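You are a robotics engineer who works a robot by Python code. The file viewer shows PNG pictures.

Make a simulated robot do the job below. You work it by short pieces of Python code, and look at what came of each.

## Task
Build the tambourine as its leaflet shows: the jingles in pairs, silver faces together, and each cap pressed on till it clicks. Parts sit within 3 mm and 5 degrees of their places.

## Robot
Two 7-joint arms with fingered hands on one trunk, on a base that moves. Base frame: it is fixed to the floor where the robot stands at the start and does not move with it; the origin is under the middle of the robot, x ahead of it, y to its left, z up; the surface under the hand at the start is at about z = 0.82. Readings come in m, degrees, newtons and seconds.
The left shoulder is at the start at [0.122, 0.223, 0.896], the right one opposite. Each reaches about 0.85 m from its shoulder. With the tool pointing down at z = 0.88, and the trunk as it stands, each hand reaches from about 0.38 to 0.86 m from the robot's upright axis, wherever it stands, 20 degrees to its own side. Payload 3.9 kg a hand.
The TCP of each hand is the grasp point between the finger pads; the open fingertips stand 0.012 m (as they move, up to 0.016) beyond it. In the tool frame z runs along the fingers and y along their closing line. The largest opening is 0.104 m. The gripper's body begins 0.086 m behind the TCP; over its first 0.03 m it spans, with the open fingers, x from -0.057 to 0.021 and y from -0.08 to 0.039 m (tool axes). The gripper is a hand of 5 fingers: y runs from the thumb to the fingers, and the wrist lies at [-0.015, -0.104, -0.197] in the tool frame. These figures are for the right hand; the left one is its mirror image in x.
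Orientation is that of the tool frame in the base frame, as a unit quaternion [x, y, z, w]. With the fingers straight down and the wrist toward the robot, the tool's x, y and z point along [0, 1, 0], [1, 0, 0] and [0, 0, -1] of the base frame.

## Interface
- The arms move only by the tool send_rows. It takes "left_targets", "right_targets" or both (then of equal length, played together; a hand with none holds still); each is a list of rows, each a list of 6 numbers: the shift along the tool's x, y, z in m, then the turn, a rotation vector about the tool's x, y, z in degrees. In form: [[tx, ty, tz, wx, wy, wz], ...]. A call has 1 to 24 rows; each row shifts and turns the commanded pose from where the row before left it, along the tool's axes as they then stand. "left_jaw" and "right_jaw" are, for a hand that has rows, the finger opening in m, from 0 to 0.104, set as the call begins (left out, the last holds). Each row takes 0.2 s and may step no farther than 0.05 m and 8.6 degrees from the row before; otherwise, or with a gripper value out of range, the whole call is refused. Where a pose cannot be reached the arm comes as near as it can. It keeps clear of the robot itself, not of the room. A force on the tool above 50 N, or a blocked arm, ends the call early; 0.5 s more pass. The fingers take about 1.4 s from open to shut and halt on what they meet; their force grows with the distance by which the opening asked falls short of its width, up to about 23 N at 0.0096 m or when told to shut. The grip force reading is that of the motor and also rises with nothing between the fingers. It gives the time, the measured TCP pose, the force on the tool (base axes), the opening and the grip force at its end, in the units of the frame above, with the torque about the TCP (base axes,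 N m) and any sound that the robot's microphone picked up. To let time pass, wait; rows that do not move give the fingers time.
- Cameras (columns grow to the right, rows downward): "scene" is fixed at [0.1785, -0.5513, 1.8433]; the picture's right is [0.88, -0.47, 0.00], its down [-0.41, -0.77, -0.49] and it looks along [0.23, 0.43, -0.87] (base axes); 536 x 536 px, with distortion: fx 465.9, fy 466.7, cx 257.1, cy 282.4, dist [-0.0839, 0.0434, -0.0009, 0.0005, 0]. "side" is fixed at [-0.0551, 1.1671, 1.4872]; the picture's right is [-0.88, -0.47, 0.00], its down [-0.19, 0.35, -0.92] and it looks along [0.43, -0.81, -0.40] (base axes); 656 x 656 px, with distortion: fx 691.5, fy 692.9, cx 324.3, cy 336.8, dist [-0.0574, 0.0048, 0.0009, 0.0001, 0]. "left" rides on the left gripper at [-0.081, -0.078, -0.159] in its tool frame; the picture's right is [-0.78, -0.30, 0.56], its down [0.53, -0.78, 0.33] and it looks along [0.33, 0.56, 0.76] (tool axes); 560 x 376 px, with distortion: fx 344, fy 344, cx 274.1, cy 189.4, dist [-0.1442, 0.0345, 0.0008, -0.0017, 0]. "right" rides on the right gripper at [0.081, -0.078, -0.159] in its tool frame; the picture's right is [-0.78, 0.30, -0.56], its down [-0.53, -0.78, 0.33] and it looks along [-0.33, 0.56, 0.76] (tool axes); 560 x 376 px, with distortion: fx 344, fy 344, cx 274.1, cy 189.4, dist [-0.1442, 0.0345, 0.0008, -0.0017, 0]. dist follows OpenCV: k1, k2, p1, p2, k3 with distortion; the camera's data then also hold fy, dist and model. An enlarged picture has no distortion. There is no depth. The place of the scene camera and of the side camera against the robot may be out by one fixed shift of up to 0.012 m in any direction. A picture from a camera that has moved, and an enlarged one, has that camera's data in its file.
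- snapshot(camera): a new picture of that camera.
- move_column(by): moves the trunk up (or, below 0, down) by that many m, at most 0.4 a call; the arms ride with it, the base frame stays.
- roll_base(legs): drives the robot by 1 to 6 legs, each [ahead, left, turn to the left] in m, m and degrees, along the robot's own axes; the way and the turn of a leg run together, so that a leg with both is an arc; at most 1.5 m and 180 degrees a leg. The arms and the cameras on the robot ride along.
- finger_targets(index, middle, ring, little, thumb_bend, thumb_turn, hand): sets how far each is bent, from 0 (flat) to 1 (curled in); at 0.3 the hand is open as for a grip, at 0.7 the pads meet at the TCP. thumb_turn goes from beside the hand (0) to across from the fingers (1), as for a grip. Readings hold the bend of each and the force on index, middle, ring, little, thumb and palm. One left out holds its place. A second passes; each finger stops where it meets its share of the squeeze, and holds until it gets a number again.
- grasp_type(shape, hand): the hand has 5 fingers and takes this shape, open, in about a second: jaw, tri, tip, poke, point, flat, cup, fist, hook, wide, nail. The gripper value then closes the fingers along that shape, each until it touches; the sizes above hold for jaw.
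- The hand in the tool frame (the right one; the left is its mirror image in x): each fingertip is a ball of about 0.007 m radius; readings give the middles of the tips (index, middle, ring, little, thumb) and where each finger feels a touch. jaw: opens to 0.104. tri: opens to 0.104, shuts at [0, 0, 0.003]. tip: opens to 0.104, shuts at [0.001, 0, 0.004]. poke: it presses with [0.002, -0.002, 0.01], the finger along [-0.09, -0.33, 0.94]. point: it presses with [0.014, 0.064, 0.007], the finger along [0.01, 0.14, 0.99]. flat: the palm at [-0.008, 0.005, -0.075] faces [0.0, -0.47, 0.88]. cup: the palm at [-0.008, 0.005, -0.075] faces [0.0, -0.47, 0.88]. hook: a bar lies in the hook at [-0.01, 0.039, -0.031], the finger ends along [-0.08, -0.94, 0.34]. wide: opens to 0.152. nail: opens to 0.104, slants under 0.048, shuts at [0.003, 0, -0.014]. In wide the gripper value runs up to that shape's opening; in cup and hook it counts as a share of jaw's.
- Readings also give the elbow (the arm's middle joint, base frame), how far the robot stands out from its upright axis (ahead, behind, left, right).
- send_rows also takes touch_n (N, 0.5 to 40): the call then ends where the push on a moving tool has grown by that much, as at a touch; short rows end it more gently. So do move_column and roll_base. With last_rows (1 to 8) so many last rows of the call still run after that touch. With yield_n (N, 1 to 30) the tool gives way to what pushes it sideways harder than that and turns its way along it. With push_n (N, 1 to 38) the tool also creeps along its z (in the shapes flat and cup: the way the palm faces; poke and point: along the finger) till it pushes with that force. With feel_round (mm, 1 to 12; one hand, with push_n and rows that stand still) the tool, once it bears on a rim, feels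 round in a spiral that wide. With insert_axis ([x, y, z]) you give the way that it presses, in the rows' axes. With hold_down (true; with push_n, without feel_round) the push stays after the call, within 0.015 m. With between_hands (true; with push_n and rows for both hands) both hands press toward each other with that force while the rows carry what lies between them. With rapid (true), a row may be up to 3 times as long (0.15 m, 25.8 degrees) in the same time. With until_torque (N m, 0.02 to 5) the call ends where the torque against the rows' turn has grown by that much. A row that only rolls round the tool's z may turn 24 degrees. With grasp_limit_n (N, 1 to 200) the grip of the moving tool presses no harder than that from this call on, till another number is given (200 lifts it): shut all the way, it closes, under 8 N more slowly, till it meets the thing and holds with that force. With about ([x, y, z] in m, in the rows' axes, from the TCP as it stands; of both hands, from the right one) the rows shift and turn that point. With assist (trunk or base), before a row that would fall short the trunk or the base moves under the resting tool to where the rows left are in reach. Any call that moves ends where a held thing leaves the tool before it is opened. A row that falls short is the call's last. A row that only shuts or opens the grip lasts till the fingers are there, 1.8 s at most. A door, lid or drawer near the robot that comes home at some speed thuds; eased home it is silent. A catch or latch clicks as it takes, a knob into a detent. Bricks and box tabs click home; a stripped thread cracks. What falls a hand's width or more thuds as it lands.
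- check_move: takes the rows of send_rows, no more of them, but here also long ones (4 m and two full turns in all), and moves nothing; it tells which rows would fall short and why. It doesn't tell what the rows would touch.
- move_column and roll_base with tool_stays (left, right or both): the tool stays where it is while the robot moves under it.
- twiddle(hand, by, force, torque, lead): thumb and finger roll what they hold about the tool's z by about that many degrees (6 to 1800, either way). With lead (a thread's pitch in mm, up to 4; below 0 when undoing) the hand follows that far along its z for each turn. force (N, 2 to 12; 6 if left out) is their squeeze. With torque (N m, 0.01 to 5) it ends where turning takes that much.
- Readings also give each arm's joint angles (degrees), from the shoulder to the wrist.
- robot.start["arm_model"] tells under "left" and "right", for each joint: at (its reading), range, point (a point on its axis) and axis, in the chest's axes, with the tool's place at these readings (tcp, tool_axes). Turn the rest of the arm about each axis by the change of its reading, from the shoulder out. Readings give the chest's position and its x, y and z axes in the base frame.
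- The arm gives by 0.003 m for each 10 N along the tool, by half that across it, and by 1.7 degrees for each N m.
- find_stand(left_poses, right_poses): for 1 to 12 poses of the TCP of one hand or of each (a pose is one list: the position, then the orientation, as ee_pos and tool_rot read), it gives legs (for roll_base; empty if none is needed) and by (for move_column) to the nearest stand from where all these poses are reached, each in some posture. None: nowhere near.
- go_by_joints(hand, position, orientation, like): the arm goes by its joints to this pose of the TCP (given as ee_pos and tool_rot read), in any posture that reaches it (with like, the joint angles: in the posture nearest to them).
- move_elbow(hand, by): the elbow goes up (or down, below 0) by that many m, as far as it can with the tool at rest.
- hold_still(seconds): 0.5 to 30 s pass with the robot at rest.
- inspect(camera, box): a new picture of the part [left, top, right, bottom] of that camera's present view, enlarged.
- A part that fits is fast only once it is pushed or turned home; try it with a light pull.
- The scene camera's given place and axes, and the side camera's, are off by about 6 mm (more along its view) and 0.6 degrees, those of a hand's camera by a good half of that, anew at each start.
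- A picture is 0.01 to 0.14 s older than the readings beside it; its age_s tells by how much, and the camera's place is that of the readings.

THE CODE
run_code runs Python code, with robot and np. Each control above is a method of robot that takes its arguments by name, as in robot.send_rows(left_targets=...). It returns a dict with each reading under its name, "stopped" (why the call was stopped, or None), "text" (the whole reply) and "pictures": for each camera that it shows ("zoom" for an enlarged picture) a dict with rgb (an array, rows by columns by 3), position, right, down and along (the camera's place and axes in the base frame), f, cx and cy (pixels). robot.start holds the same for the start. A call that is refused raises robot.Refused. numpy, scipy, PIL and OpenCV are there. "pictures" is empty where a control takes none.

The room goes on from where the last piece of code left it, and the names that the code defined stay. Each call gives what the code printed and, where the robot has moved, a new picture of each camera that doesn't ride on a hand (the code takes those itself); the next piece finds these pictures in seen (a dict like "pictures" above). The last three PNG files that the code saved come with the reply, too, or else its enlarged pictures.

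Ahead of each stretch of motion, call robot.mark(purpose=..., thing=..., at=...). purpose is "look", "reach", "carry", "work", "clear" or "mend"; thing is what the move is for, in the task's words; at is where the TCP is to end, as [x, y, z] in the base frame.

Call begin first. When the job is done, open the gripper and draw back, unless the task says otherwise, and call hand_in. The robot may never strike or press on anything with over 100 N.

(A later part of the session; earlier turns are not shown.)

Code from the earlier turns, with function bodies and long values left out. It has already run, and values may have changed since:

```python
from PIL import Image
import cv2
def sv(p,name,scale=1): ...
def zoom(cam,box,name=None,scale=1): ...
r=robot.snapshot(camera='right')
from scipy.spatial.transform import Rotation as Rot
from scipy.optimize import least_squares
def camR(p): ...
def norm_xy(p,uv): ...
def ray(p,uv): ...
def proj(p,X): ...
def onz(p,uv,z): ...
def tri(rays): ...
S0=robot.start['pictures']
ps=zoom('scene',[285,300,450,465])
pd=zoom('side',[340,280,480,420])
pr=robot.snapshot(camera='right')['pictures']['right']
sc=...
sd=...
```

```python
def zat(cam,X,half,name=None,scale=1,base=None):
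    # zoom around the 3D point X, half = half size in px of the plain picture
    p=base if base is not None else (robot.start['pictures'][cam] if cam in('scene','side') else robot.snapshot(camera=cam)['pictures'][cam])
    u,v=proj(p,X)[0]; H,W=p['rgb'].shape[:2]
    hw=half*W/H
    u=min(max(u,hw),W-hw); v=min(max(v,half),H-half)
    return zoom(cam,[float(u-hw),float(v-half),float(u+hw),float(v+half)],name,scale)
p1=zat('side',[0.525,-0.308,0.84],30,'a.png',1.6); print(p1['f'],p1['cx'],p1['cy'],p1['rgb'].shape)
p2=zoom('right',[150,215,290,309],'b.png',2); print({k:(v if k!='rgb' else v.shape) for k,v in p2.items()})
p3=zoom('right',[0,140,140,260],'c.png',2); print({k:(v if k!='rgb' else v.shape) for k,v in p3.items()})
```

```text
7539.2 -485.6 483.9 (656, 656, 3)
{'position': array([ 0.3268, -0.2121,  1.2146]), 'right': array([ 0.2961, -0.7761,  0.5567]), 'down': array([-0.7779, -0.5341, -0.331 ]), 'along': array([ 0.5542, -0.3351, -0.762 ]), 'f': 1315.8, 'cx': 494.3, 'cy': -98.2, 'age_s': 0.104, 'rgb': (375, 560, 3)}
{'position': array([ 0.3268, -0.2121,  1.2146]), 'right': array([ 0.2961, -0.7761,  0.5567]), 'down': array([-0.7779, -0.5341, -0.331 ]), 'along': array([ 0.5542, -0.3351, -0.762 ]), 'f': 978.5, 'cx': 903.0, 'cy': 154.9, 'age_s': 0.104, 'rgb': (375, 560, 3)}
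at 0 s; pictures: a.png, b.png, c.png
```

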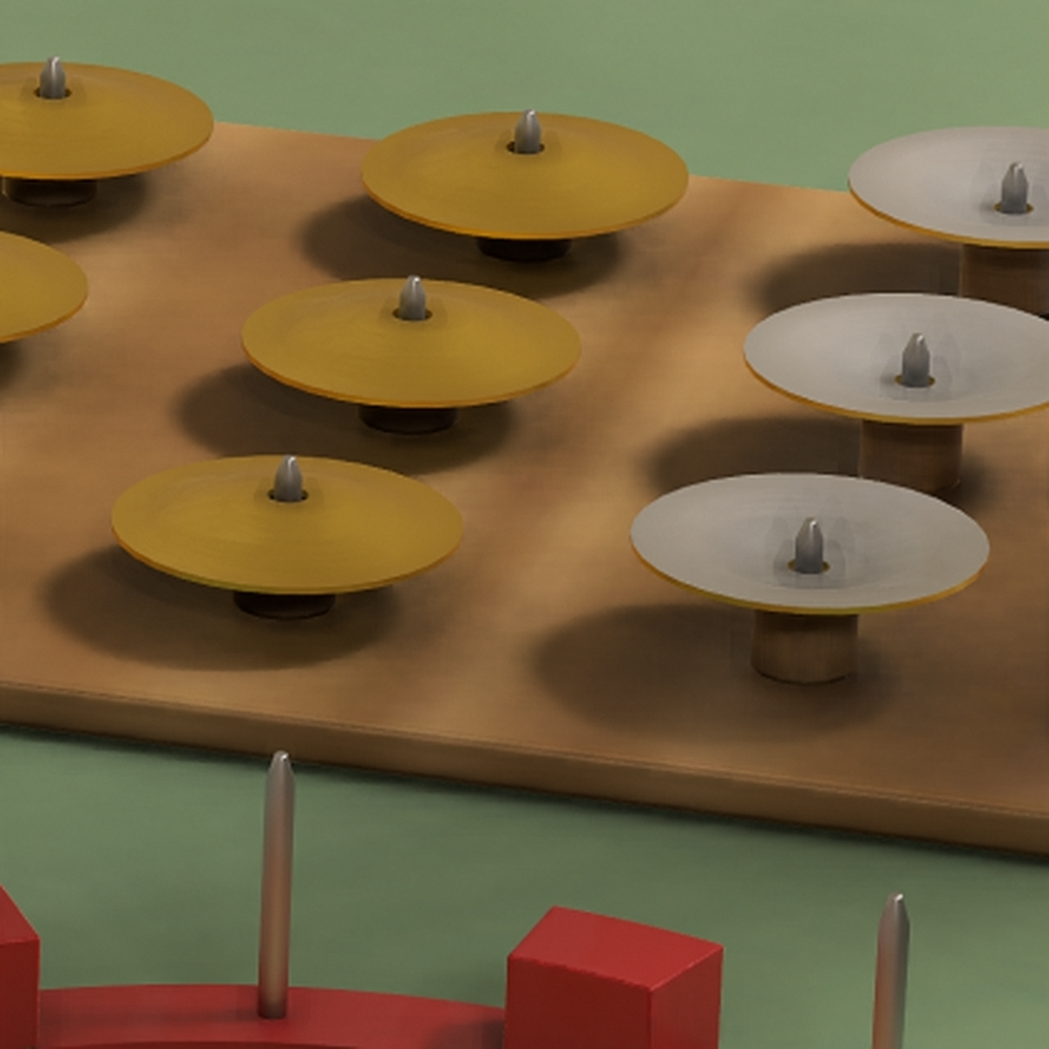

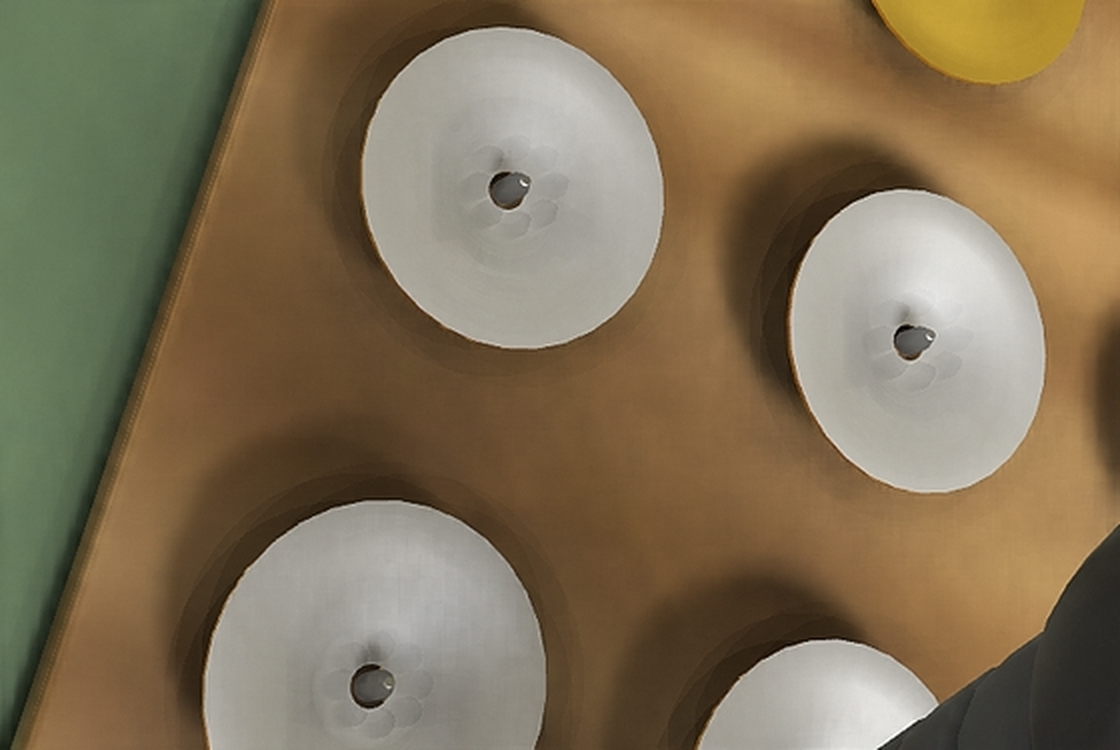

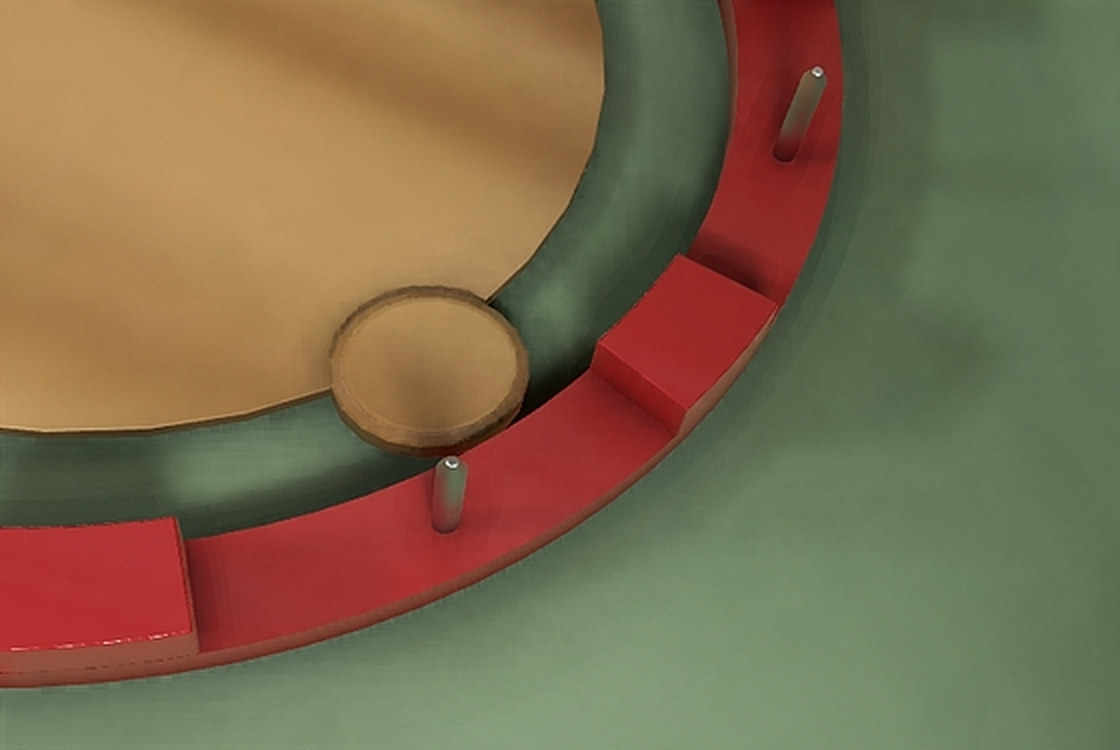

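```python
from scipy import ndimage as ndi
print({k:robot.start[k] for k in ['right_ee_pos','right_tool_rot','right_fingertips']})
OBS=[]   # dict(cam, pos, R, name, n (normalised xy), sig, view)
def addobs(cam,p,name,uv,sig_px=1.0,view=None,rad=None):
    n=norm_xy(p,uv)[0]
    OBS.append(dict(cam=cam,pos=np.array(p['position'],float),R=camR(p),name=name,n=n,sig=sig_px/p['f'],view=view,rad=rad))
def score(rgb,kind):
    a=rgb.astype(float); R,G,B=a[...,0],a[...,1],a[...,2]; s=R+G+B+1
    if kind=='silver': return B/np.maximum(np.maximum(R,G),1)       # ~0.95 on silver, <0.65 on wood / gold
    if kind=='gold': return (G-B)/np.maximum(R,1)
    if kind=='red': return (R-G)/s
    if kind=='dark': return -s/3
def circfit(P):
    A=np.c_[2*P,np.ones(len(P))]; s=np.linalg.lstsq(A,(P**2).sum(1),rcond=None)[0]
    return s[:2],np.sqrt(s[2]+s[0]**2+s[1]**2)
def ransac_circ(P,tol,Rexp=None,Rtol=0.002,n=300):
    rng=np.random.default_rng(0); best=None
    for i in range(n):
        try: c,r=circfit(P[rng.choice(len(P),3,replace=False)])
        except Exception: continue
        if Rexp is not None and not abs(r-Rexp)<Rtol: continue
        m=np.abs(np.linalg.norm(P-c,axis=1)-r)<tol
        if best is None or m.sum()>best.sum(): best=m
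    if best is None: return None
    m=best
    for i in range(3):
        c,r=circfit(P[m]); m=np.abs(np.linalg.norm(P-c,axis=1)-r)<tol
    return c,r,m
def rim_points(p,C,R,kind,span=0.008,N=180,sign=1,blur=1.0):
    sc_=ndi.gaussian_filter(score(p['rgb'],kind),blur)*sign; H,W=sc_.shape; out=[]
    rr=np.linspace(max(R-span,R*0.2),R+span,241)
    for a in np.linspace(0,2*np.pi,N,endpoint=False):
        X=np.array(C)+np.c_[rr*np.cos(a),rr*np.sin(a),0*rr]; uv=proj(p,X)
        ok=(uv[:,0]>1)&(uv[:,0]<W-2)&(uv[:,1]>1)&(uv[:,1]<H-2)
        if ok.sum()<60: continue
        uv=uv[ok]; v=ndi.map_coordinates(sc_,[uv[:,1],uv[:,0]],order=1)
        step=np.linalg.norm(uv[1]-uv[0]); g=-ndi.gaussian_filter1d(v,max(1.0/step,1),order=1)
        i=g.argmax()
        if i<3 or i>len(g)-4: continue
        out.append(uv[i])
    return np.array(out)
def onz_many(p,uv,z):
    n=norm_xy(p,uv); d=np.c_[n,np.ones(len(n))]@camR(p).T; o=np.array(p['position'])
    return o+d*((z-o[2])/d[:,2])[:,None]
def fit_rim(p,C,kind,R=0.025,span=0.010,tol=0.0003,Rtol=0.002,sign=1):
    C=np.array(C,float)
    for it in range(2):
        uv=rim_points(p,C,R,kind,span if it==0 else min(span,0.002),sign=sign)
        if len(uv)<20: return None
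        P=onz_many(p,uv,C[2])[:,:2]; f=ransac_circ(P,tol,R,Rtol)
        if f is None: return None
        c,r,m=f; C=np.r_[c,C[2]]; R=r
    return dict(C=C,r=r,n=m.sum(),uv=uv[m],cuv=proj(p,C)[0],rms=np.std(np.linalg.norm(P[m]-c,axis=1)))
JG={}
names=['g00','g01','g02','g10','g11','g12','s00','s01','s02','s10','s11','s12']
for nm,a,b in zip(names,sc,sd):
    JG[nm]=tri([ray(ps,np.array(a)/1.8),ray(pd,np.array(b)/1.6)])[0]
for cam in ['scene','side','right']:
    base=pr if cam=='right' else S0[cam]
    for nm in names:
        if cam=='right' and nm not in('g00','g10','g11','s00','s01','s10'): continue
        C=JG[nm]-[0,0,0.003 if nm[0]=='s' else 0.010]
        p=zat(cam,C,dict(scene=30,side=40,right=36)[cam],base=base)
        f=fit_rim(p,C,'silver' if nm[0]=='s' else 'gold',span=0.016 if cam!='scene' else 0.01,tol=0.0004 if cam!='side' else 0.0007)
        if f is None: print(cam,nm,None); continue
        print(cam,nm,f['C'],round(f['r'],4),f['n'],round(f['rms']*1000,2))
        if f['n']>110: addobs(cam,p,nm,f['cuv'],1.0,view=cam+'0',rad=f['r']/(p['position'][2]-C[2]))
Image.new('RGB',(8,8)).save('a.png')
```

```text
{'right_ee_pos': [0.4039, -0.2934, 1.0557], 'right_tool_rot': [0.708, 0.706, 0.0, 0.001], 'right_fingertips': [[0.0057, 0.0585, 0.0035], [-0.0107, 0.0598, 0.0044], [-0.0289, 0.0592, -0.0001], [-0.0427, 0.0572, -0.0184], [0.0001, -0.0593, 0.0018]]}
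scene g00 [ 0.6406 -0.288   0.837 ] 0.0253 175 0.17
scene g01 [ 0.6526 -0.3618  0.8368] 0.0253 179 0.18
scene g02 [ 0.6643 -0.4355  0.8373] 0.0252 180 0.16
scene g10 [ 0.5668 -0.3003  0.8372] 0.0253 173 0.18
scene g11 [ 0.5787 -0.3741  0.8375] 0.0252 177 0.18
scene g12 [ 0.5906 -0.447   0.8376] 0.0251 180 0.14
scene s00 [ 0.4927 -0.3127  0.8449] 0.0249 180 0.04
scene s01 [ 0.5047 -0.3864  0.8448] 0.0248 180 0.04
scene s02 [ 0.5166 -0.46    0.8449] 0.0248 180 0.05
scene s10 [ 0.419  -0.3249  0.8447] 0.0249 180 0.04
scene s11 [ 0.4311 -0.3987  0.8447] 0.0249 180 0.04
scene s12 [ 0.443  -0.4722  0.8449] 0.0248 180 0.04
side g00 [ 0.631  -0.2858  0.837 ] 0.0253 116 0.32
side g01 [ 0.6439 -0.3602  0.8368] 0.0257 119 0.32
side g02 [ 0.6552 -0.4333  0.8373] 0.0255 165 0.34
side g10 [ 0.5577 -0.2983  0.8372] 0.0255 116 0.33
side g11 [ 0.5694 -0.3707  0.8375] 0.0252 112 0.31
side g12 [ 0.5819 -0.4473  0.8376] 0.0245 132 0.24
side s00 [ 0.4835 -0.3113  0.8449] 0.0248 180 0.09
side s01 [ 0.4958 -0.385   0.8448] 0.0248 180 0.1
side s02 [ 0.5079 -0.4582  0.8449] 0.0248 180 0.16
side s10 [ 0.4103 -0.3246  0.8447] 0.0248 180 0.09
side s11 [ 0.4223 -0.398   0.8447] 0.0248 180 0.08
side s12 [ 0.4342 -0.4709  0.8449] 0.0249 180 0.14
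right g00 [ 0.6346 -0.298   0.837 ] 0.0257 175 0.14
right g10 [ 0.5599 -0.3105  0.8372] 0.0256 180 0.14
right g11 [ 0.5721 -0.385   0.8375] 0.0256 160 0.14
right s00 [ 0.4848 -0.3231  0.8449] 0.0252 180 0.04
right s01 [ 0.4973 -0.3978  0.8448] 0.0251 180 0.04
right s10 [ 0.4102 -0.3357  0.8447] 0.0252 180 0.04
at 0 s; pictures: a.png
```

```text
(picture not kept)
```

```python
pf=zoom('scene',[215,225,325,335])
tips=[(128,377),(327,178),(627,183),(823,388)]; bases=[(134,443),(327,247),(622,251),(814,454)]
B=np.array([onz(pf,np.array(b)/1.8,0.831) for b in bases]); print(B)
c,r=circfit(B[:,:2]); print(c,r,np.degrees(np.arctan2(B[:,1]-c[1],B[:,0]-c[0])))
for t,b in zip(tips,B):
    o,d=ray(pf,np.array(t)/1.8); print(tri([(o,d),(b,np.array([0,0,1.]))]))
for t,b in [((335,417),(333,526)),((599,477),(593,588))]:
    bb=onz(pd,np.array(b)/1.6,0.831); print(bb,tri([ray(pd,np.array(t)/1.6),(bb,np.array([0,0,1.]))]),np.degrees(np.arctan2(bb[1]-c[1],bb[0]-c[0]+0.009)))
for t,b in [((674,650),(673,691)),((653,705),(651,744))]:
    bb=onz(pd,np.array(b)/1.6,0.831); print(bb,tri([ray(pd,np.array(t)/1.6),(bb,np.array([0,0,1.]))]),np.degrees(np.arctan2(bb[1]-c[1],bb[0]-c[0]+0.009)))
pu=zoom('scene',[345,195,495,345])
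holes=[(600,361),(787,479),(826,668),(675,787),(448,733),(330,553)]
Hh=np.array([onz(pu,np.array(b)/1.8,0.831) for b in holes]); print(Hh)
c2,r2=circfit(Hh[:,:2]); print(c2,r2,np.degrees(np.arctan2(Hh[:,1]-c2[1],Hh[:,0]-c2[0])))
Image.new('RGB',(8,8)).save('a.png')
```

```text
[[ 0.3966 -0.0018  0.831 ]
 [ 0.4767  0.0311  0.831 ]
 [ 0.5527 -0.0113  0.831 ]
 [ 0.5667 -0.0972  0.831 ]]
[ 0.4709 -0.0687] 0.09995566077831396 [138.0084  86.6684  35.0741 -16.5361]
(array([ 0.3966, -0.0019,  0.8677]), [np.float64(8.426199311195027e-05), np.float64(8.426199311196103e-05)])
(array([0.4768, 0.031 , 0.8674]), [np.float64(0.0001631971458998252), np.float64(0.0001631971458997985)])
(array([ 0.5525, -0.0111,  0.8669]), [np.float64(0.00025421865646035457), np.float64(0.00025421865646049296)])
(array([ 0.5663, -0.0969,  0.8675]), [np.float64(0.00048775782455317515), np.float64(0.0004877578245531862)])
[ 0.4981 -0.1599  0.831 ] (array([ 0.4984, -0.1598,  0.8672]), [np.float64(0.0003269158086895432), np.float64(0.00032691580868963674)]) -68.30501615367726
[ 0.4124 -0.1557  0.831 ] (array([ 0.4125, -0.1556,  0.8671]), [np.float64(0.0001076656468490724), np.float64(0.00010766564684892075)]) -119.65365738983058
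[ 0.3676 -0.1019  0.831 ] (array([ 0.3678, -0.1018,  0.8439]), [np.float64(0.00025097397279010084), np.float64(0.00025097397279002023)]) -160.6240368194881
[ 0.3615 -0.0676  0.831 ] (array([ 0.3616, -0.0675,  0.8431]), [np.float64(8.171834521089429e-05), np.float64(8.17183452108357e-05)]) 179.344765603414
[[ 0.9126 -0.193   0.831 ]
 [ 0.9428 -0.274   0.831 ]
 [ 0.8985 -0.348   0.831 ]
 [ 0.8129 -0.3602  0.831 ]
 [ 0.7506 -0.3007  0.831 ]
 [ 0.7585 -0.2143  0.831 ]]
[ 0.8437 -0.2652] 0.09953120066607941 [  46.3329   -5.055   -56.5117 -107.9781 -159.1429  149.1452]
at 0 s; pictures: a.png
```

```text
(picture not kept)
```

```python
from PIL import ImageDraw
PIN={f'p{i}':np.array([0.4665+0.1*np.cos(np.radians(189.5+360/7*i)),-0.0687+0.1*np.sin(np.radians(189.5+360/7*i)),0.867]) for i in range(1,7)}
print(PIN)
def crop(p,uv,half,size=300):
    s=size/(2*half); M=np.array([[s,0,size/2-s*uv[0]],[0,s,size/2-s*uv[1]]])
    return cv2.warpAffine(np.ascontiguousarray(p['rgb']),M,(size,size),flags=cv2.INTER_CUBIC),s
def montage(items,name,size=300,cols=4,cross=True):
    rows=(len(items)+cols-1)//cols; im=Image.new('RGB',(cols*size,rows*size)); d=ImageDraw.Draw(im); info=[]
    for i,(lab,p,uv,half) in enumerate(items):
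        c,s=crop(p,uv,half,size); x0,y0=(i%cols)*size,(i//cols)*size; im.paste(Image.fromarray(c),(x0,y0)); d.text((x0+3,y0+3),lab,fill=(255,255,0))
        if cross:
            for a,b in((12,24),(-12,-24)):
                d.line([x0+size/2+a,y0+size/2,x0+size/2+b,y0+size/2],fill=(0,255,255)); d.line([x0+size/2,y0+size/2+a,x0+size/2,y0+size/2+b],fill=(0,255,255))
        info.append((lab,p,np.array(uv),s,x0+size/2,y0+size/2))
    im.save(name); return info
def unm(info,i,xy):
    lab,p,uv,s,x,y=info[i]; return uv+(np.array(xy,float)-[x,y])/s
items=[]
for nm in['p3','p4','p5','p6']:
    X=PIN[nm]+[0.0044,0,0]; p=zat('scene',X,30); items.append(('scene '+nm,p,proj(p,X)[0],25))
for nm in['p1','p2']:
    X=PIN[nm]+[-0.0044,0.001,0]; p=zat('side',X,40); items.append(('side '+nm,p,proj(p,X)[0],25))
for nm,uv in[('p1',(50,215)),('p2',(106,150)),('p3',(85,79)),('p4',(5,39))]:
    X=onz(pr,uv,0.867); p=zat('right',X,26,base=pr); items.append(('right '+nm,p,proj(p,X)[0],40))
inf=montage(items,'a.png')
```

```text
{'p1': array([ 0.4179, -0.1561,  0.867 ]), 'p2': array([ 0.5045, -0.1612,  0.867 ]), 'p3': array([ 0.5625, -0.0966,  0.867 ]), 'p4': array([ 0.5482, -0.011 ,  0.867 ]), 'p5': array([0.4724, 0.0311, 0.867 ]), 'p6': array([ 0.3921, -0.0019,  0.867 ])}
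at 0 s; pictures: a.png
```

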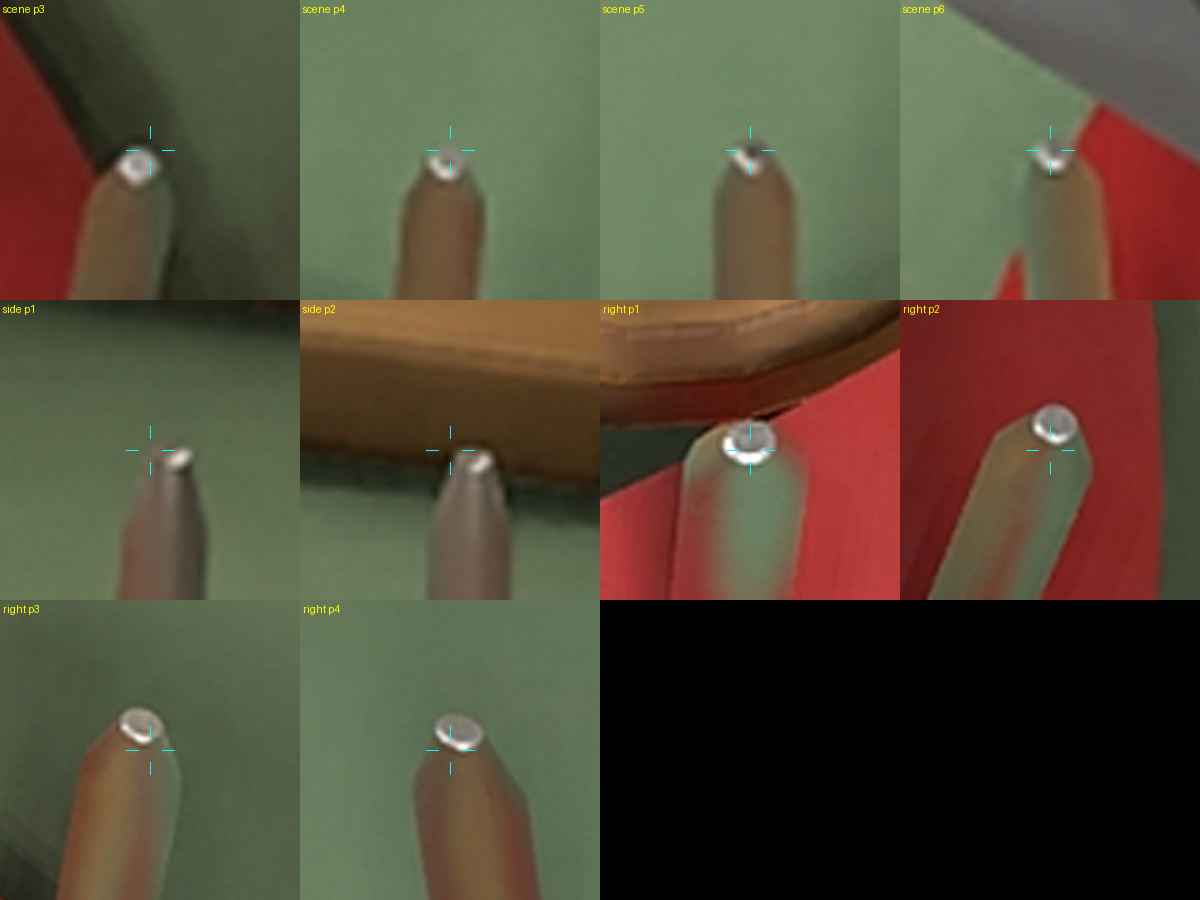

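```python
picks=[(138,163),(446,161),(749,155),(1051,152),(173,456),(474,458),(749,440),(1055,423),(141,725),(459,732)]
for i,xy in enumerate(picks):
    cam,nm=inf[i][0].split(); addobs(cam,inf[i][1],nm,unm(inf,i,xy),1.0,view=cam+'0')
def blob(p,uv,kind,rad,sign=1):
    s=ndi.gaussian_filter(score(p['rgb'],kind),0.7)*sign; H,W=s.shape; yy,xx=np.mgrid[:H,:W]
    m=(xx-uv[0])**2+(yy-uv[1])**2<rad**2
    hi=np.percentile(s[m],99); lo=np.median(s[m]); b=(s>(hi+lo)/2)&m
    L,n=ndi.label(b); k=np.argmax([(L==j+1).sum() for j in range(n)])+1; b=ndi.binary_fill_holes(L==k)
    return np.array([xx[b].mean(),yy[b].mean()]),b.sum()
items=[]
UH={}
# holes numbered like the pins: counter-clockwise from the white mark
for nm,j in zip(['h6','h5','h4','h3','h2','h1'],range(6)):
    UH[nm]=Hh[j]
    p=zat('scene',Hh[j],30); uv,a=blob(p,proj(p,Hh[j])[0],'dark',20); items.append(('scene '+nm,p,uv,25)); addobs('scene',p,nm,uv,1.0,view='scene0')
for nm,uv0 in zip(['h6','h5','h4','h3','h2','h1'],[(494,20),(571,61),(620,135),(605,197),(531,200),(449,128)]):
    X=onz(pr,np.array(uv0)/2,0.831); p=zat('right',X,26,base=pr); uv,a=blob(p,proj(p,X)[0],'dark',25); items.append(('right '+nm,p,uv,25)); addobs('right',p,nm,uv,1.0,view='right0')
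inf=montage(items,'a.png',size=200,cols=6)
PTS={**{k:v.copy() for k,v in PIN.items()},**{k:v.copy() for k,v in UH.items()},**{k:JG[k]-[0,0,0.003 if k[0]=='s' else 0.01] for k in JG}}
CAL={c:np.zeros(6) for c in['scene','side','right','left']}
def corr(cam,pos,R,x=None):
    x=CAL[cam] if x is None else x
    return pos+R@x[:3], R@Rot.from_rotvec(x[3:]).as_matrix()
def cp(cam,p):
    q=dict(p); pos,R=corr(cam,np.array(p['position'],float),camR(p)); q['position']=pos; q['right'],q['down'],q['along']=R.T; return q
VIEWC={}
def ba(verbose=True,pose_sig=(0.0002,0.001),extra=None):
    cams=['scene','side','right','left']; pn=sorted({o['name'] for o in OBS}); views=sorted({o['view'] for o in OBS if o['cam'] in('right','left')})
    x0=np.r_[np.concatenate([CAL[c] for c in cams]),np.concatenate([PTS[n] for n in pn]),np.zeros(6*len(views)),0.025]
    ip={n:24+3*i for i,n in enumerate(pn)}; iv={v:24+3*len(pn)+6*i for i,v in enumerate(views)}
    ci=np.array([cams.index(o['cam']) for o in OBS]); pi=np.array([ip[o['name']] for o in OBS]); vi=np.array([views.index(o['view']) if o['view'] in iv else -1 for o in OBS])
    POS=np.array([o['pos'] for o in OBS]); RR=np.array([o['R'] for o in OBS]); N=np.array([o['n'] for o in OBS])
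    SG=np.array([o['sig']*(3 if o['name'][0]=='g' else 1) for o in OBS]); rad=np.array([o['rad'] if (o['rad'] and o['name'][0]=='s') else 0 for o in OBS])
    def res(x,full=False):
        C=x[:24].reshape(4,6)[ci]; V=np.r_[x[24+3*len(pn):-1].reshape(-1,6),np.zeros((1,6))][vi]; C=C+V
        pos=POS+np.einsum('nij,nj->ni',RR,C[:,:3]); R=RR@Rot.from_rotvec(C[:,3:]).as_matrix()
        X=x[pi[:,None]+np.arange(3)]; c=np.einsum('nji,nj->ni',R,X-pos); e=(c[:,:2]/c[:,2:]-N)
        if full: return e*c[:,2:]
        r=[(e/SG[:,None]).ravel()]
        m=rad>0; r.append((rad[m]*(pos[m,2]-X[m,2])-x[-1])/0.0001)
        r.append([(x[-1]-0.025)/0.0002])
        for k,cn in enumerate(cams):
            s=(0.008,0.008) if k<2 else (0.003,0.004)
            r.append(x[6*k:6*k+3]/s[0]); r.append(x[6*k+3:6*k+6]/s[1])
        Vv=x[24+3*len(pn):-1].reshape(-1,6); r.append((Vv[:,:3]/pose_sig[0]).ravel()); r.append((Vv[:,3:]/pose_sig[1]).ravel())
        g=lambda n:x[ip[n]:ip[n]+3]
        # weak priors and level groups
        for n in pn: r.append((g(n)-P0.setdefault(n,PTS[n].copy()))/0.03)
        for grp in GROUPS:
            z=np.array([g(n)[2] for n in grp if n in ip])
            if len(z)>1: r.append((z-z.mean())/0.0001)
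        for pre in RINGS:
            ks=[i for i in range(1,7) if f'{pre}{i}' in ip]
            if len(ks)>2:
                w=np.array([g(f'{pre}{i}')[0]+1j*g(f'{pre}{i}')[1] for i in ks]); u=np.exp(1j*2*np.pi/7*np.array(ks))
                a=np.linalg.lstsq(np.c_[np.ones(len(ks)),u],w,rcond=None)[0]; e2=w-a[0]-a[1]*u; r.append(np.r_[e2.real,e2.imag]/0.0001)
        if extra: r.append(extra(g))
        return np.concatenate(r)
    s=least_squares(res,x0,loss='soft_l1',f_scale=2.0,x_scale=0.001); x=s.x
    for k,c in enumerate(cams): CAL[c]=x[6*k:6*k+6].copy()
    for n in pn: PTS[n]=x[ip[n]:ip[n]+3].copy()
    for v in views: VIEWC[v]=x[iv[v]:iv[v]+6].copy()
    if verbose:
        cov=np.linalg.inv(s.jac.T@s.jac); sd_=np.sqrt(np.diag(cov)); e=res(x,True)*1000
        for k,c in enumerate(cams): print(c,np.round(CAL[c][:3]*1000,1),np.round(np.degrees(CAL[c][3:]),2),'+-',np.round(sd_[6*k:6*k+3]*1000,1),'rms mm',np.round(np.sqrt((e[ci==k]**2).mean()),2) if (ci==k).any() else None)
        print('R',x[-1],'cost',s.cost,len(OBS))
        if verbose>1:
            for n in pn: print(n,PTS[n],np.round(sd_[ip[n]:ip[n]+3]*1000,1))
        for o,ee in zip(OBS,e):
            if np.linalg.norm(ee)>0.9: print(' out',o['view'],o['name'],np.round(ee,1))
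P0={}; GROUPS=[[f'p{i}' for i in range(1,7)],[f'h{i}' for i in range(1,7)],names[:6],names[6:]]; RINGS=['p','h']
ba(2)
```

```text
scene [-4.1  4.1 -9.7] [-0.17 -0.   -0.11] +- [3.6 3.5 4.3] rms mm 0.08
side [ 3.6 -4.6 -0.1] [ 0.01 -0.07  0.07] +- [5.  3.2 6.1] rms mm 0.24
right [-2.5 -2.8  1.7] [-0.07  0.04 -0.03] +- [2.7 2.7 2.6] rms mm 0.06
left [ 0. -0.  0.] [0. 0. 0.] +- [3. 3. 3.] rms mm None
R 0.024947975909570222 cost 6.996657835945634 52
g00 [ 0.6336 -0.2948  0.8388] [3.1 3.  3.1]
g01 [ 0.646  -0.3687  0.8388] [3.2 3.2 3.1]
g02 [ 0.658  -0.4427  0.8388] [3.3 3.3 3.1]
g10 [ 0.5597 -0.3072  0.8388] [3.  3.  3.1]
g11 [ 0.572  -0.3811  0.8388] [3.  3.1 3.1]
g12 [ 0.5839 -0.4546  0.8389] [3.1 3.2 3.1]
h1 [ 0.7518 -0.2207  0.8319] [3.3 3.  3.2]
h2 [ 0.7443 -0.307   0.8319] [3.3 3.1 3.2]
h3 [ 0.8071 -0.3667  0.8318] [3.5 3.3 3.2]
h4 [ 0.893  -0.3548  0.8319] [3.8 3.3 3.2]
h5 [ 0.9372 -0.2802  0.8319] [3.9 3.3 3.2]
h6 [ 0.9065 -0.1992  0.8319] [3.8 3.2 3.2]
p1 [ 0.4137 -0.1626  0.8688] [2.7 2.7 3. ]
p2 [ 0.5003 -0.1678  0.8688] [2.8 2.8 3. ]
p3 [ 0.5583 -0.1033  0.8688] [2.9 2.8 3. ]
p4 [ 0.5441 -0.0177  0.8688] [2.9 2.8 3. ]
p5 [0.4683 0.0246 0.8688] [2.8 2.8 3. ]
p6 [ 0.388  -0.0084  0.8688] [2.7 2.8 3. ]
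s00 [ 0.4853 -0.3198  0.8465] [2.8 2.9 3.1]
s01 [ 0.4976 -0.3937  0.8465] [2.9 3.  3.1]
s02 [ 0.5098 -0.4675  0.8465] [3.  3.2 3.1]
s10 [ 0.4114 -0.3321  0.8465] [2.8 2.9 3.1]
s11 [ 0.4237 -0.4061  0.8465] [2.9 3.  3.1]
s12 [ 0.4359 -0.4798  0.8465] [2.9 3.2 3.1]
 out side0 g12 [-0.5  0.9]
at 0 s; pictures: a.png
```

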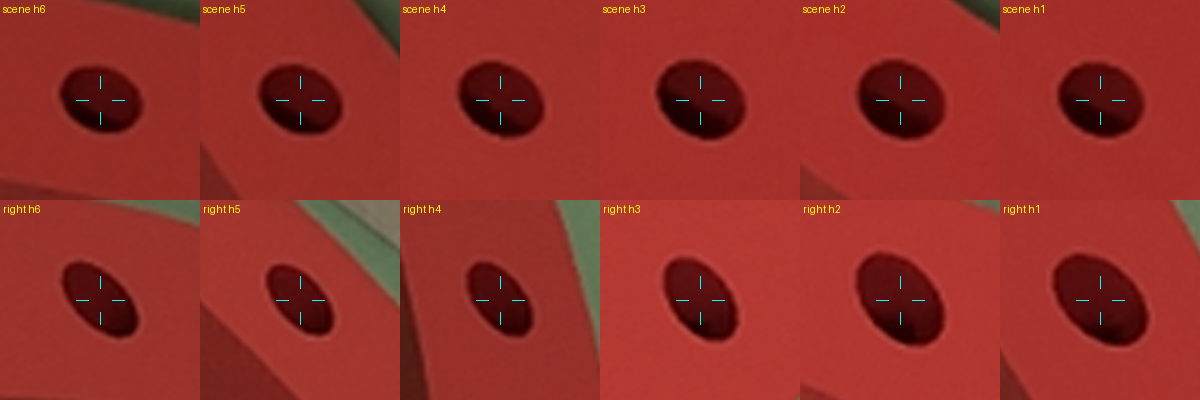

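```python
from scipy.spatial.transform import Slerp
R0=np.array([[0,1,0],[1,0,0],[0,0,-1.]]).T
def Rz(a): return Rot.from_euler('z',a,degrees=True).as_matrix()
def Rd(psi,pitch=0,roll=0): return Rz(psi)@R0@Rot.from_rotvec(np.radians([pitch,roll,0])).as_matrix()
ST=dict(robot.start)
def upd(r):
    for k,v in r.items():
        if k not in('pictures',): ST[k]=v
    return r
CAMT={'right':np.array([0.081,-0.078,-0.159]),'left':np.array([-0.081,-0.078,-0.159])}
def pose(h): return np.array(ST[h+'_ee_pos'],float),Rot.from_quat(ST[h+'_tool_rot']).as_matrix()
def ypr(R):
    psi=np.degrees(np.arctan2(R[1,1]-R[0,0],R[0,1]+R[1,0])); e=Rot.from_matrix(Rd(psi).T@R).as_rotvec(degrees=True); return np.round([psi,e[0],e[1]],2)
def torows(poses,start):
    p,R=start; rows=[]
    for q,Q in poses:
        rows.append([float(v) for v in np.r_[R.T@(q-p),Rot.from_matrix(R.T@Q).as_rotvec(degrees=True)]]); p,R=q,Q
    return rows
def path(start,wps,vmax=0.045,wmax=8.0,rad=0.04,n=None,ease=1.6):
    P=[np.array(start[0],float)]+[np.array(w[0],float) for w in wps]; Rs=[start[1]]
    for w in wps: Rs.append(Rs[-1] if w[1] is None else w[1])
    m=len(P)-1; L=[np.linalg.norm(P[i+1]-P[i]) for i in range(m)]
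    sl=Slerp(np.arange(m+1),Rot.from_matrix(Rs)); ts=np.linspace(0,m,200*m+1)
    lin=lambda t:P[min(int(t),m-1)]+(t-min(int(t),m-1))*(P[min(int(t),m-1)+1]-P[min(int(t),m-1)])
    X=np.array([lin(t) for t in ts]); rads=rad if np.ndim(rad) else [rad]*(m-1)
    for i in range(1,m):
        a=min(rads[i-1]/max(L[i-1],1e-6),0.5); b=min(rads[i-1]/max(L[i],1e-6),0.5)
        if a<=0 or b<=0: continue
        k=(ts>=i-a)&(ts<=i+b); u=np.where(ts[k]<i,0.5*(ts[k]-(i-a))/a,0.5+0.5*(ts[k]-i)/b)[:,None]
        X[k]=(1-u)**2*lin(i-a)+2*u*(1-u)*P[i]+u**2*lin(i+b)
    Q=sl(ts); c=np.maximum(np.linalg.norm(np.diff(X,axis=0),axis=1)/vmax,np.degrees((Q[:-1].inv()*Q[1:]).magnitude())/wmax)+1e-9
    c=np.r_[0,np.cumsum(c)]; T=c[-1]
    if n is None: n=max(int(np.ceil(T+ease)),1) if T>0.3 else 1
    tt=(np.arange(n)+0.5); v=np.minimum(1,np.minimum(tt,n-tt)/max(ease,1e-6)); s=np.cumsum(v)/v.sum()*T
    t=np.clip(np.interp(s,c,ts),0,m); t[-1]=m
    return [(np.array([np.interp(x,ts,X[:,j]) for j in range(3)]),sl(x).as_matrix()) for x in t]
def show(h,r=None):
    p,R=pose(h); print(f"[{ST['clock']}] {h} {p} ypr {ypr(R)} F {ST[h+'_ft_force']} w {ST[h+'_gripper_width']} g {ST[h+'_grasp_force']} ff {ST[h+'_finger forces']} stop {ST.get('stopped')}", {k:v for k,v in (r or {}).items() if 'sound' in k or 'heard' in k} or '')
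def go(h,wps,jaw=None,vmax=0.045,wmax=8.0,rad=0.04,n=None,ease=1.6,still=0,quiet=False,**kw):
    st=pose(h); ps_=path(st,wps,vmax,wmax,rad,n,ease); rows=torows(ps_,st)+[[0.]*6]*still
    for i in range(0,len(rows),24):
        a={h+'_targets':rows[i:i+24]}
        if jaw is not None and i==0: a[h+'_jaw']=float(jaw)
        r=upd(robot.send_rows(**a,**kw))
        if r['stopped']: break
    if not quiet: show(h,r); print('   rows',len(rows),'err mm',np.round((pose(h)[0]-ps_[-1][0])*1000,2))
    return r
def chk(h,poses):
    r=robot.check_move(**{h+'_targets':torows(poses,pose(h))}); return r['text']
print(ypr(pose('right')[1]))
for nm,psi in[('s00',45),('s10',45),('s12',10),('g02',10),('g00',45)]:
    print(nm,psi,chk('right',[(PTS[nm]+[0,0,0.06],Rd(psi)),(PTS[nm],Rd(psi))]))
for nm,psi in[('p1',61),('p1',45),('p2',-45),('p2',112),('p2',90),('p3',-16),('p4',35),('p5',87),('p5',60),('p6',-42),('p6',-20),('p6',110)]:
    print(nm,psi,chk('right',[(PTS[nm]+[0,0,0.06],Rd(psi)),(PTS[nm]-[0,0,0.025],Rd(psi))]))
```

```text
[-0.16 -0.08 -0.08]
s00 45 right hand would fall short: row 1, 2 (row 1: joint 7 at its end (1 is at the shoulder); short by 0.035 m and 10.0 degrees; another posture of the arm reaches the last pose; with assist the robot looks for a place from which the rows are in reach)
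right fingertips at the last pose, as now bent (base frame): [[0.521, -0.272, 0.846], [0.533, -0.284, 0.845], [0.545, -0.296, 0.849], [0.555, -0.308, 0.868], [0.442, -0.36, 0.847]]
s10 45 right hand would fall short: row 1, 2 (row 1: joint 6, 7 at its end (1 is at the shoulder); short by 0.006 m and 2.0 degrees; another posture of the arm reaches the last pose; with assist the robot looks for a place from which the rows are in reach)
right fingertips at the last pose, as now bent (base frame): [[0.447, -0.285, 0.846], [0.46, -0.296, 0.845], [0.472, -0.308, 0.849], [0.481, -0.32, 0.868], [0.368, -0.372, 0.847]]
s12 10 right hand would fall short: row 1, 2 (row 1: joint 7 at its end (1 is at the shoulder); short by 0.017 m and 1.0 degrees; another posture of the arm reaches the last pose; with assist the robot looks for a place from which the rows are in reach)
right fingertips at the last pose, as now bent (base frame): [[0.491, -0.462, 0.846], [0.495, -0.478, 0.845], [0.498, -0.495, 0.849], [0.499, -0.51, 0.868], [0.377, -0.488, 0.847]]
g02 10 right hand would fall short: row 1, 2 (row 1: joint 7 at its end (1 is at the shoulder); short by 0.044 m and 2.0 degrees; another posture of the arm reaches the last pose; with assist the robot looks for a place from which the rows are in reach)
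right fingertips at the last pose, as now bent (base frame): [[0.713, -0.424, 0.838], [0.717, -0.441, 0.837], [0.72, -0.457, 0.841], [0.721, -0.473, 0.86], [0.599, -0.451, 0.839]]
g00 45 right hand would fall short: row 1, 2 (row 1: joint 7 at its end (1 is at the shoulder); short by 0.08 m and 14.0 degrees; another posture of the arm reaches the last pose; with assist the robot looks for a place from which the rows are in reach)
right fingertips at the last pose, as now bent (base frame): [[0.669, -0.247, 0.838], [0.682, -0.258, 0.837], [0.694, -0.27, 0.841], [0.703, -0.282, 0.86], [0.591, -0.334, 0.839]]
p1 61 every row is in reach
right fingertips at the last pose, as now bent (base frame): [[0.435, -0.107, 0.843], [0.45, -0.114, 0.842], [0.465, -0.123, 0.846], [0.477, -0.132, 0.865], [0.383, -0.212, 0.844]]
p1 45 every row is in reach
right fingertips at the last pose, as now bent (base frame): [[0.449, -0.115, 0.843], [0.461, -0.127, 0.842], [0.473, -0.139, 0.846], [0.483, -0.151, 0.865], [0.37, -0.203, 0.844]]
p2 -45 every row is in reach
right fingertips at the last pose, as now bent (base frame): [[0.544, -0.202, 0.843], [0.533, -0.215, 0.842], [0.521, -0.227, 0.846], [0.509, -0.236, 0.865], [0.457, -0.124, 0.844]]
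p2 112 right hand would fall short: row 1, 2 (row 1: joint 6, 7 at its end (1 is at the shoulder); short by 0.094 m and 52.0 degrees; another posture of the arm reaches the last pose; with assist the robot looks for a place from which the rows are in reach)
right fingertips at the last pose, as now bent (base frame): [[0.471, -0.114, 0.843], [0.487, -0.107, 0.842], [0.502, -0.1, 0.846], [0.517, -0.097, 0.865], [0.521, -0.22, 0.844]]
p2 90 right hand would fall short: row 1, 2 (row 1: joint 6, 7 at its end (1 is at the shoulder); short by 0.066 m and 30.0 degrees; another posture of the arm reaches the last pose; with assist the robot looks for a place from which the rows are in reach)
right fingertips at the last pose, as now bent (base frame): [[0.492, -0.108, 0.843], [0.509, -0.107, 0.842], [0.526, -0.107, 0.846], [0.542, -0.109, 0.865], [0.499, -0.225, 0.844]]
p3 -16 every row is in reach
right fingertips at the last pose, as now bent (base frame): [[0.614, -0.111, 0.843], [0.61, -0.128, 0.842], [0.606, -0.144, 0.846], [0.6, -0.158, 0.865], [0.5, -0.085, 0.844]]
p4 35 every row is in reach
right fingertips at the last pose, as now bent (base frame): [[0.586, 0.023, 0.843], [0.597, 0.009, 0.842], [0.606, -0.004, 0.846], [0.613, -0.018, 0.865], [0.494, -0.049, 0.844]]
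p5 87 right hand would fall short: row 1, 2 (row 1: joint 7 at its end (1 is at the shoulder); short by 0.028 m and 7.0 degrees; another posture of the arm reaches the last pose; with assist the robot looks for a place from which the rows are in reach)
right fingertips at the last pose, as now bent (base frame): [[0.463, 0.085, 0.843], [0.48, 0.085, 0.842], [0.497, 0.084, 0.846], [0.512, 0.081, 0.865], [0.463, -0.032, 0.844]]
p5 60 every row is in reach
right fingertips at the last pose, as now bent (base frame): [[0.49, 0.08, 0.843], [0.505, 0.072, 0.842], [0.52, 0.064, 0.846], [0.532, 0.055, 0.865], [0.437, -0.025, 0.844]]
p6 -42 right hand would fall short: row 1, 2 (row 1: the arm would meet the robot's body; short by 0.12 m and 16.0 degrees; another posture of the arm reaches the last pose; with assist the robot looks for a place from which the rows are in reach)
right fingertips at the last pose, as now bent (base frame): [[0.433, -0.041, 0.843], [0.422, -0.054, 0.842], [0.411, -0.067, 0.846], [0.4, -0.077, 0.865], [0.342, 0.033, 0.845]]
p6 -20 right hand would fall short: row 1, 2 (row 1: the arm would meet the robot's body; short by 0.112 m and 7.0 degrees; another posture of the arm reaches the last pose; with assist the robot looks for a place from which the rows are in reach)
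right fingertips at the last pose, as now bent (base frame): [[0.442, -0.021, 0.843], [0.438, -0.037, 0.842], [0.432, -0.053, 0.846], [0.425, -0.066, 0.865], [0.33, 0.013, 0.845]]
p6 110 right hand would fall short: row 1, 2 (row 1: joint 6, 7 at its end (1 is at the shoulder); short by 0.038 m and 13.0 degrees; another posture of the arm reaches the last pose; with assist the robot looks for a place from which the rows are in reach)
right fingertips at the last pose, as now bent (base frame): [[0.36, 0.046, 0.844], [0.376, 0.053, 0.843], [0.392, 0.058, 0.847], [0.407, 0.062, 0.865], [0.406, -0.062, 0.844]]
at 0 s; pictures: scene, side
```

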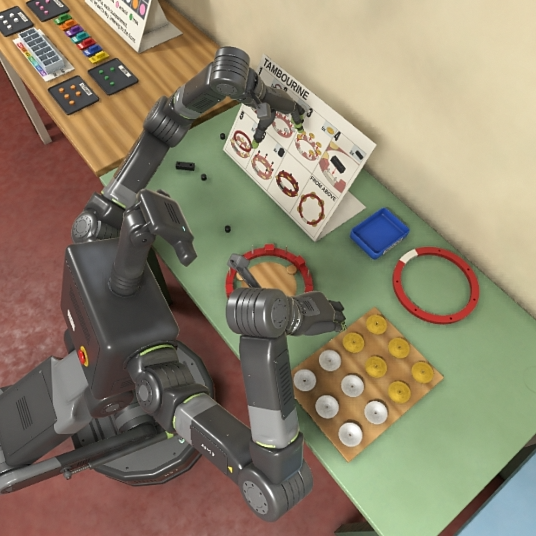

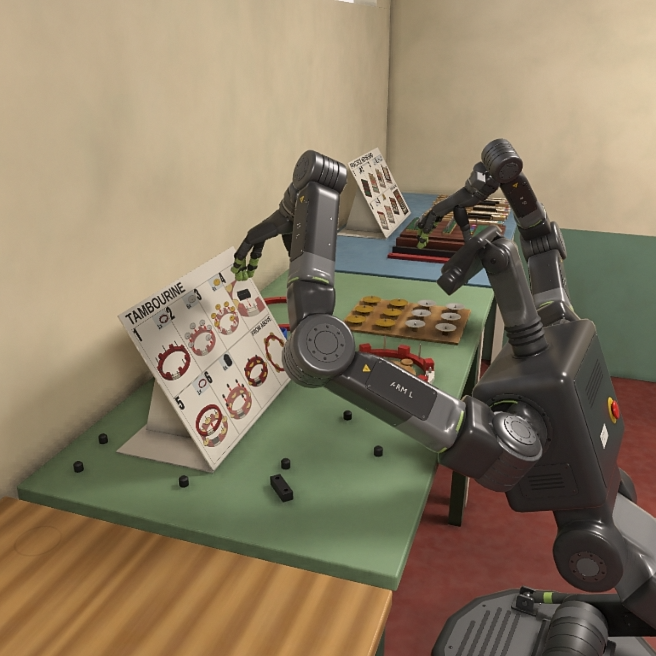

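```python
AM=robot.start['arm_model']
def chest(): 
    A=np.array(ST['chest axes'],float).T; U,_,Vt=np.linalg.svd(A); return np.array(ST['chest position'],float),U@Vt
def fk(h,q,ch=None,full=False):
    m=AM[h]; cp_,cR=ch or chest(); R=np.eye(3); t=np.zeros(3); pts=[]; axs=[]
    for i in range(7):
        a=np.array(m['axis'][i]); a=a/np.linalg.norm(a); pt=np.array(m['point'][i])
        pts.append(cp_+cR@(R@pt+t)); axs.append(cR@R@a)
        Ri=Rot.from_rotvec(a*np.radians(q[i]-m['at'][i])).as_matrix(); t=R@(pt-Ri@pt)+t; R=R@Ri
    p=cp_+cR@(R@np.array(m['tcp'])+t); T=cR@R@np.array(m['tool_axes']).T
    return (p,T,np.array(pts),np.array(axs)) if full else (p,T)
def ik(h,p,R,q0,ch=None,w=0.02,it=60):
    q=np.array(q0,float); rg=np.array(AM[h]['range']); mid=rg.mean(1); half=(rg[:,1]-rg[:,0])/2
    for k in range(it):
        pp,T,pts,axs=fk(h,q,ch,True); e=np.r_[p-pp,0.3*Rot.from_matrix(R@T.T).as_rotvec()]
        J=np.r_[np.cross(axs,pp-pts).T,0.3*axs.T]; Jp=J.T@np.linalg.inv(J@J.T+1e-4*np.eye(6))
        u=(q-mid)/half; g=-np.sign(u)*np.abs(u)**7*0.25*(k<it-10)
        dq=Jp@e+(np.eye(7)-Jp@J)@g; dq*=min(1,0.25/np.abs(dq).max()); q=q+np.degrees(dq)
    pp,T,pts,axs=fk(h,q,ch,True)
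    return q,np.min(np.r_[q-rg[:,0],rg[:,1]-q]),np.linalg.norm(p-pp),pts[3]
print(fk('right',ST['right_joint angles']),ST['right_elbow'])
def P7(p,R): return [float(v) for v in np.r_[p,Rot.from_matrix(R).as_quat()]]
tasks=[('s00',10),('s10',10),('s12',-10),('s02',-10),('g02',-10),('g00',10),('p1',61),('p2',-45),('p3',-16),('p4',35),('p5',70),('p6',-30)]
print(robot.find_stand(right_poses=[P7(PTS[n]-[0,0,0.0 if n[0]!='p' else 0.02],Rd(a)) for n,a in tasks])['text'])
cp0,cR0=chest()
for lab,ch in[('now',(cp0,cR0)),('up.15',(np.array([0.04,0,1.06]),Rot.from_euler('y',10,degrees=True).as_matrix())),('up.3',(np.array([0.0,0,1.21]),np.eye(3)))]:
    print(lab)
    for n,a in tasks+[('p6',110),('p2',100)]:
        o=[]
        for q0 in([140,50,-60,90,-74,90,-130],[140,50,-60,90,106,-90,50]):
            q,mg,er,el=ik('right',PTS[n],Rd(a),q0,ch); o.append(f"{np.round(q).astype(int)} m{mg:.0f} e{er*1000:.0f}")
        print('  ',n,a,' | '.join(o))
```

```text
(array([ 0.4001, -0.2918,  1.0596]), array([[ 0.0012,  1.    ,  0.0019],
       [ 1.    , -0.0012, -0.    ],
       [ 0.    ,  0.0019, -1.    ]])) [0.2276, -0.5019, 1.0334]
legs: []
by: 0.0
now
   s00 10 [ 121   81  -66  125  -92   84 -145] m19 e0 | [120  81 -65 125  88 -84  35] m19 e0
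   s10 10 [ 115   94  -55  135  -84   84 -147] m9 e0 | [114  94 -54 135  96 -84  33] m9 e0
   s12 -10 [ 106  103  -55  118  -91   81 -154] m18 e0 | [109 103 -57 118  88 -82  26] m26 e0
   s02 -10 [ 117   88  -65  109  -99   84 -151] m21 e0 | [116  88 -65 109  81 -84  29] m31 e0
   g02 -10 [ 128   65  -86   82 -103   76 -152] m20 e0 | [121  64 -74  82  73 -79  27] m36 e0
   g00 10 [ 127   60  -83   97  -99   75 -151] m21 e0 | [121  59 -75  97  79 -78  29] m37 e0
   p1 61 [ 103   56  -37  129  -74   91 -166] m6 e0 | [120  64 -58 129 111 -80  10] m15 e0
   p2 -45 [ 155   35 -103  118  -87  105  -61] m10 e0 | [ 155   35 -103  118   93 -105  119] m10 e0
   p3 -16 [144  32 -95 110 -98  94 -89] m21 e0 | [144  32 -94 110  81 -95  91] m20 e0
   p4 35 [ 131   31  -80  107  -95   77 -135] m37 e0 | [129  31 -77 107  83 -79  45] m36 e0
   p5 70 [ 120   26  -65  110  -85   79 -163] m9 e0 | [123  28 -69 110  97 -75  17] m34 e0
   p6 -30 [158  10 -89 120 -73 103 -44] m12 e0 | [ 158   10  -90  120  107 -103  136] m12 e0
   p6 110 [  98   14  -36  114  -75  105 -189] m-17 e0 | [116  29 -60 114 119 -82 -18] m30 e0
   p2 100 [  94   30  -24   97  -76  118 -211] m-39 e0 | [118  50 -66  97 125 -91 -43] m24 e0
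up.15
   s00 10 [  94   81  -86  123 -114   59 -141] m21 e0 | [ 89  81 -80 123  66 -60  38] m21 e0
   s10 10 [  85   94  -79  136 -113   56 -141] m8 e0 | [ 88  94 -81 136  67 -57  39] m8 e0
   s12 -10 [  82  101  -77  118 -109   53 -145] m26 e0 | [ 91 101 -84 118  70 -54  34] m26 e0
   s02 -10 [  92   87  -83  107 -112   57 -144] m28 e0 | [ 90  87 -81 107  68 -57  36] m37 e0
   g02 -10 [ 102   60  -96   75 -106   53 -148] m24 e0 | [ 91  60 -79  75  68 -58  29] m57 e0
   g00 10 [ 103   56  -98   91 -107   52 -148] m24 e0 | [ 90  56 -80  91  68 -59  29] m53 e0
   p1 61 [  90   68  -76  130  -91   59 -179] m-7 e0 | [ 88  67 -74 130  89 -60   1] m14 e0
   p2 -45 [ 124   32 -115  118 -107   93  -52] m22 e0 | [ 121   33 -112  118   72  -95  128] m20 e0
   p3 -16 [ 114   30 -105  109 -118   82  -82] m33 e0 | [ 110   31 -100  109   60  -85   96] m30 e0
   p4 35 [ 108   31  -98  106 -111   57 -132] m38 e0 | [ 98  31 -85 106  65 -66  44] m38 e0
   p5 70 [ 105   30  -94  109  -93   51 -169] m3 e0 | [ 94  30 -80 109  81 -61  10] m35 e0
   p6 -30 [ 131    3 -111  124  -94   88  -34] m20 e0 | [ 130    4 -110  124   85  -90  146] m20 e0
   p6 110 [  70   25  -52  113  -87   90 -210] m-38 e0 | [ 88  33 -73 113 104 -72 -33] m31 e0
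   p2 100 [  65   35  -33   94  -87  103 -231] m-59 e0 | [ 86  49 -69  94 113 -81 -56] m34 e0
up.3
   s00 10 [  68   69  -94  107 -135   40 -131] m29 e0 | [ 62  69 -87 107  46 -41  46] m37 e0
   s10 10 [  56   80  -87  120 -143   39 -126] m21 e0 | [ 58  80 -90 120  37 -39  54] m24 e0
   s12 -10 [  62   86  -92  103 -133   33 -127] m31 e0 | [ 61  86 -91 103  47 -33  53] m41 e0
   s02 -10 [  70   74  -96   91 -126   36 -132] m38 e0 | [ 64  74 -88  91  54 -37  46] m53 e0
   g02 -10 [  76   46 -101   51 -101   33 -154] m18 e0 | [ 68  46 -83  51  70 -38  23] m49 e0
   g00 10 [  81   44 -108   71 -109   31 -148] m24 e0 | [ 67  45 -84  71  63 -40  25] m63 e0
   p1 61 [  99   54 -131  116 -103   21 -176] m-4 e0 | [ 62  60 -84 116  74 -43  -7] m28 e0
   p2 -45 [  89   29 -115  103 -128   87  -51] m28 e0 | [  79   32 -103  103   45  -94  123] m21 e0
   p3 -16 [  85   25 -110   94 -135   70  -79] m29 e0 | [ 73  28 -93  94  37 -78  91] m37 e0
   p4 35 [  84   25 -108   90 -125   41 -130] m39 e0 | [ 70  27 -88  90  50 -52  38] m50 e0
   p5 70 [  90   22 -117   95  -95   26 -175] m-3 e0 | [ 68  27 -87  95  71 -48  -2] m49 e0
   p6 -30 [  93    2 -121  112 -121   90  -33] m25 e0 | [  84    7 -112  112   51 -100  140] m15 e0
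   p6 110 [  58   29  -74   98  -90   68 -231] m-59 e0 | [ 63  30 -81  98  94 -63 -51] m46 e0
   p2 100 [  50   35  -49   77  -89   84 -251] m-79 e0 | [ 63  40 -71  77 105 -72 -73] m43 e0
at 0 s; pictures: scene, side
```

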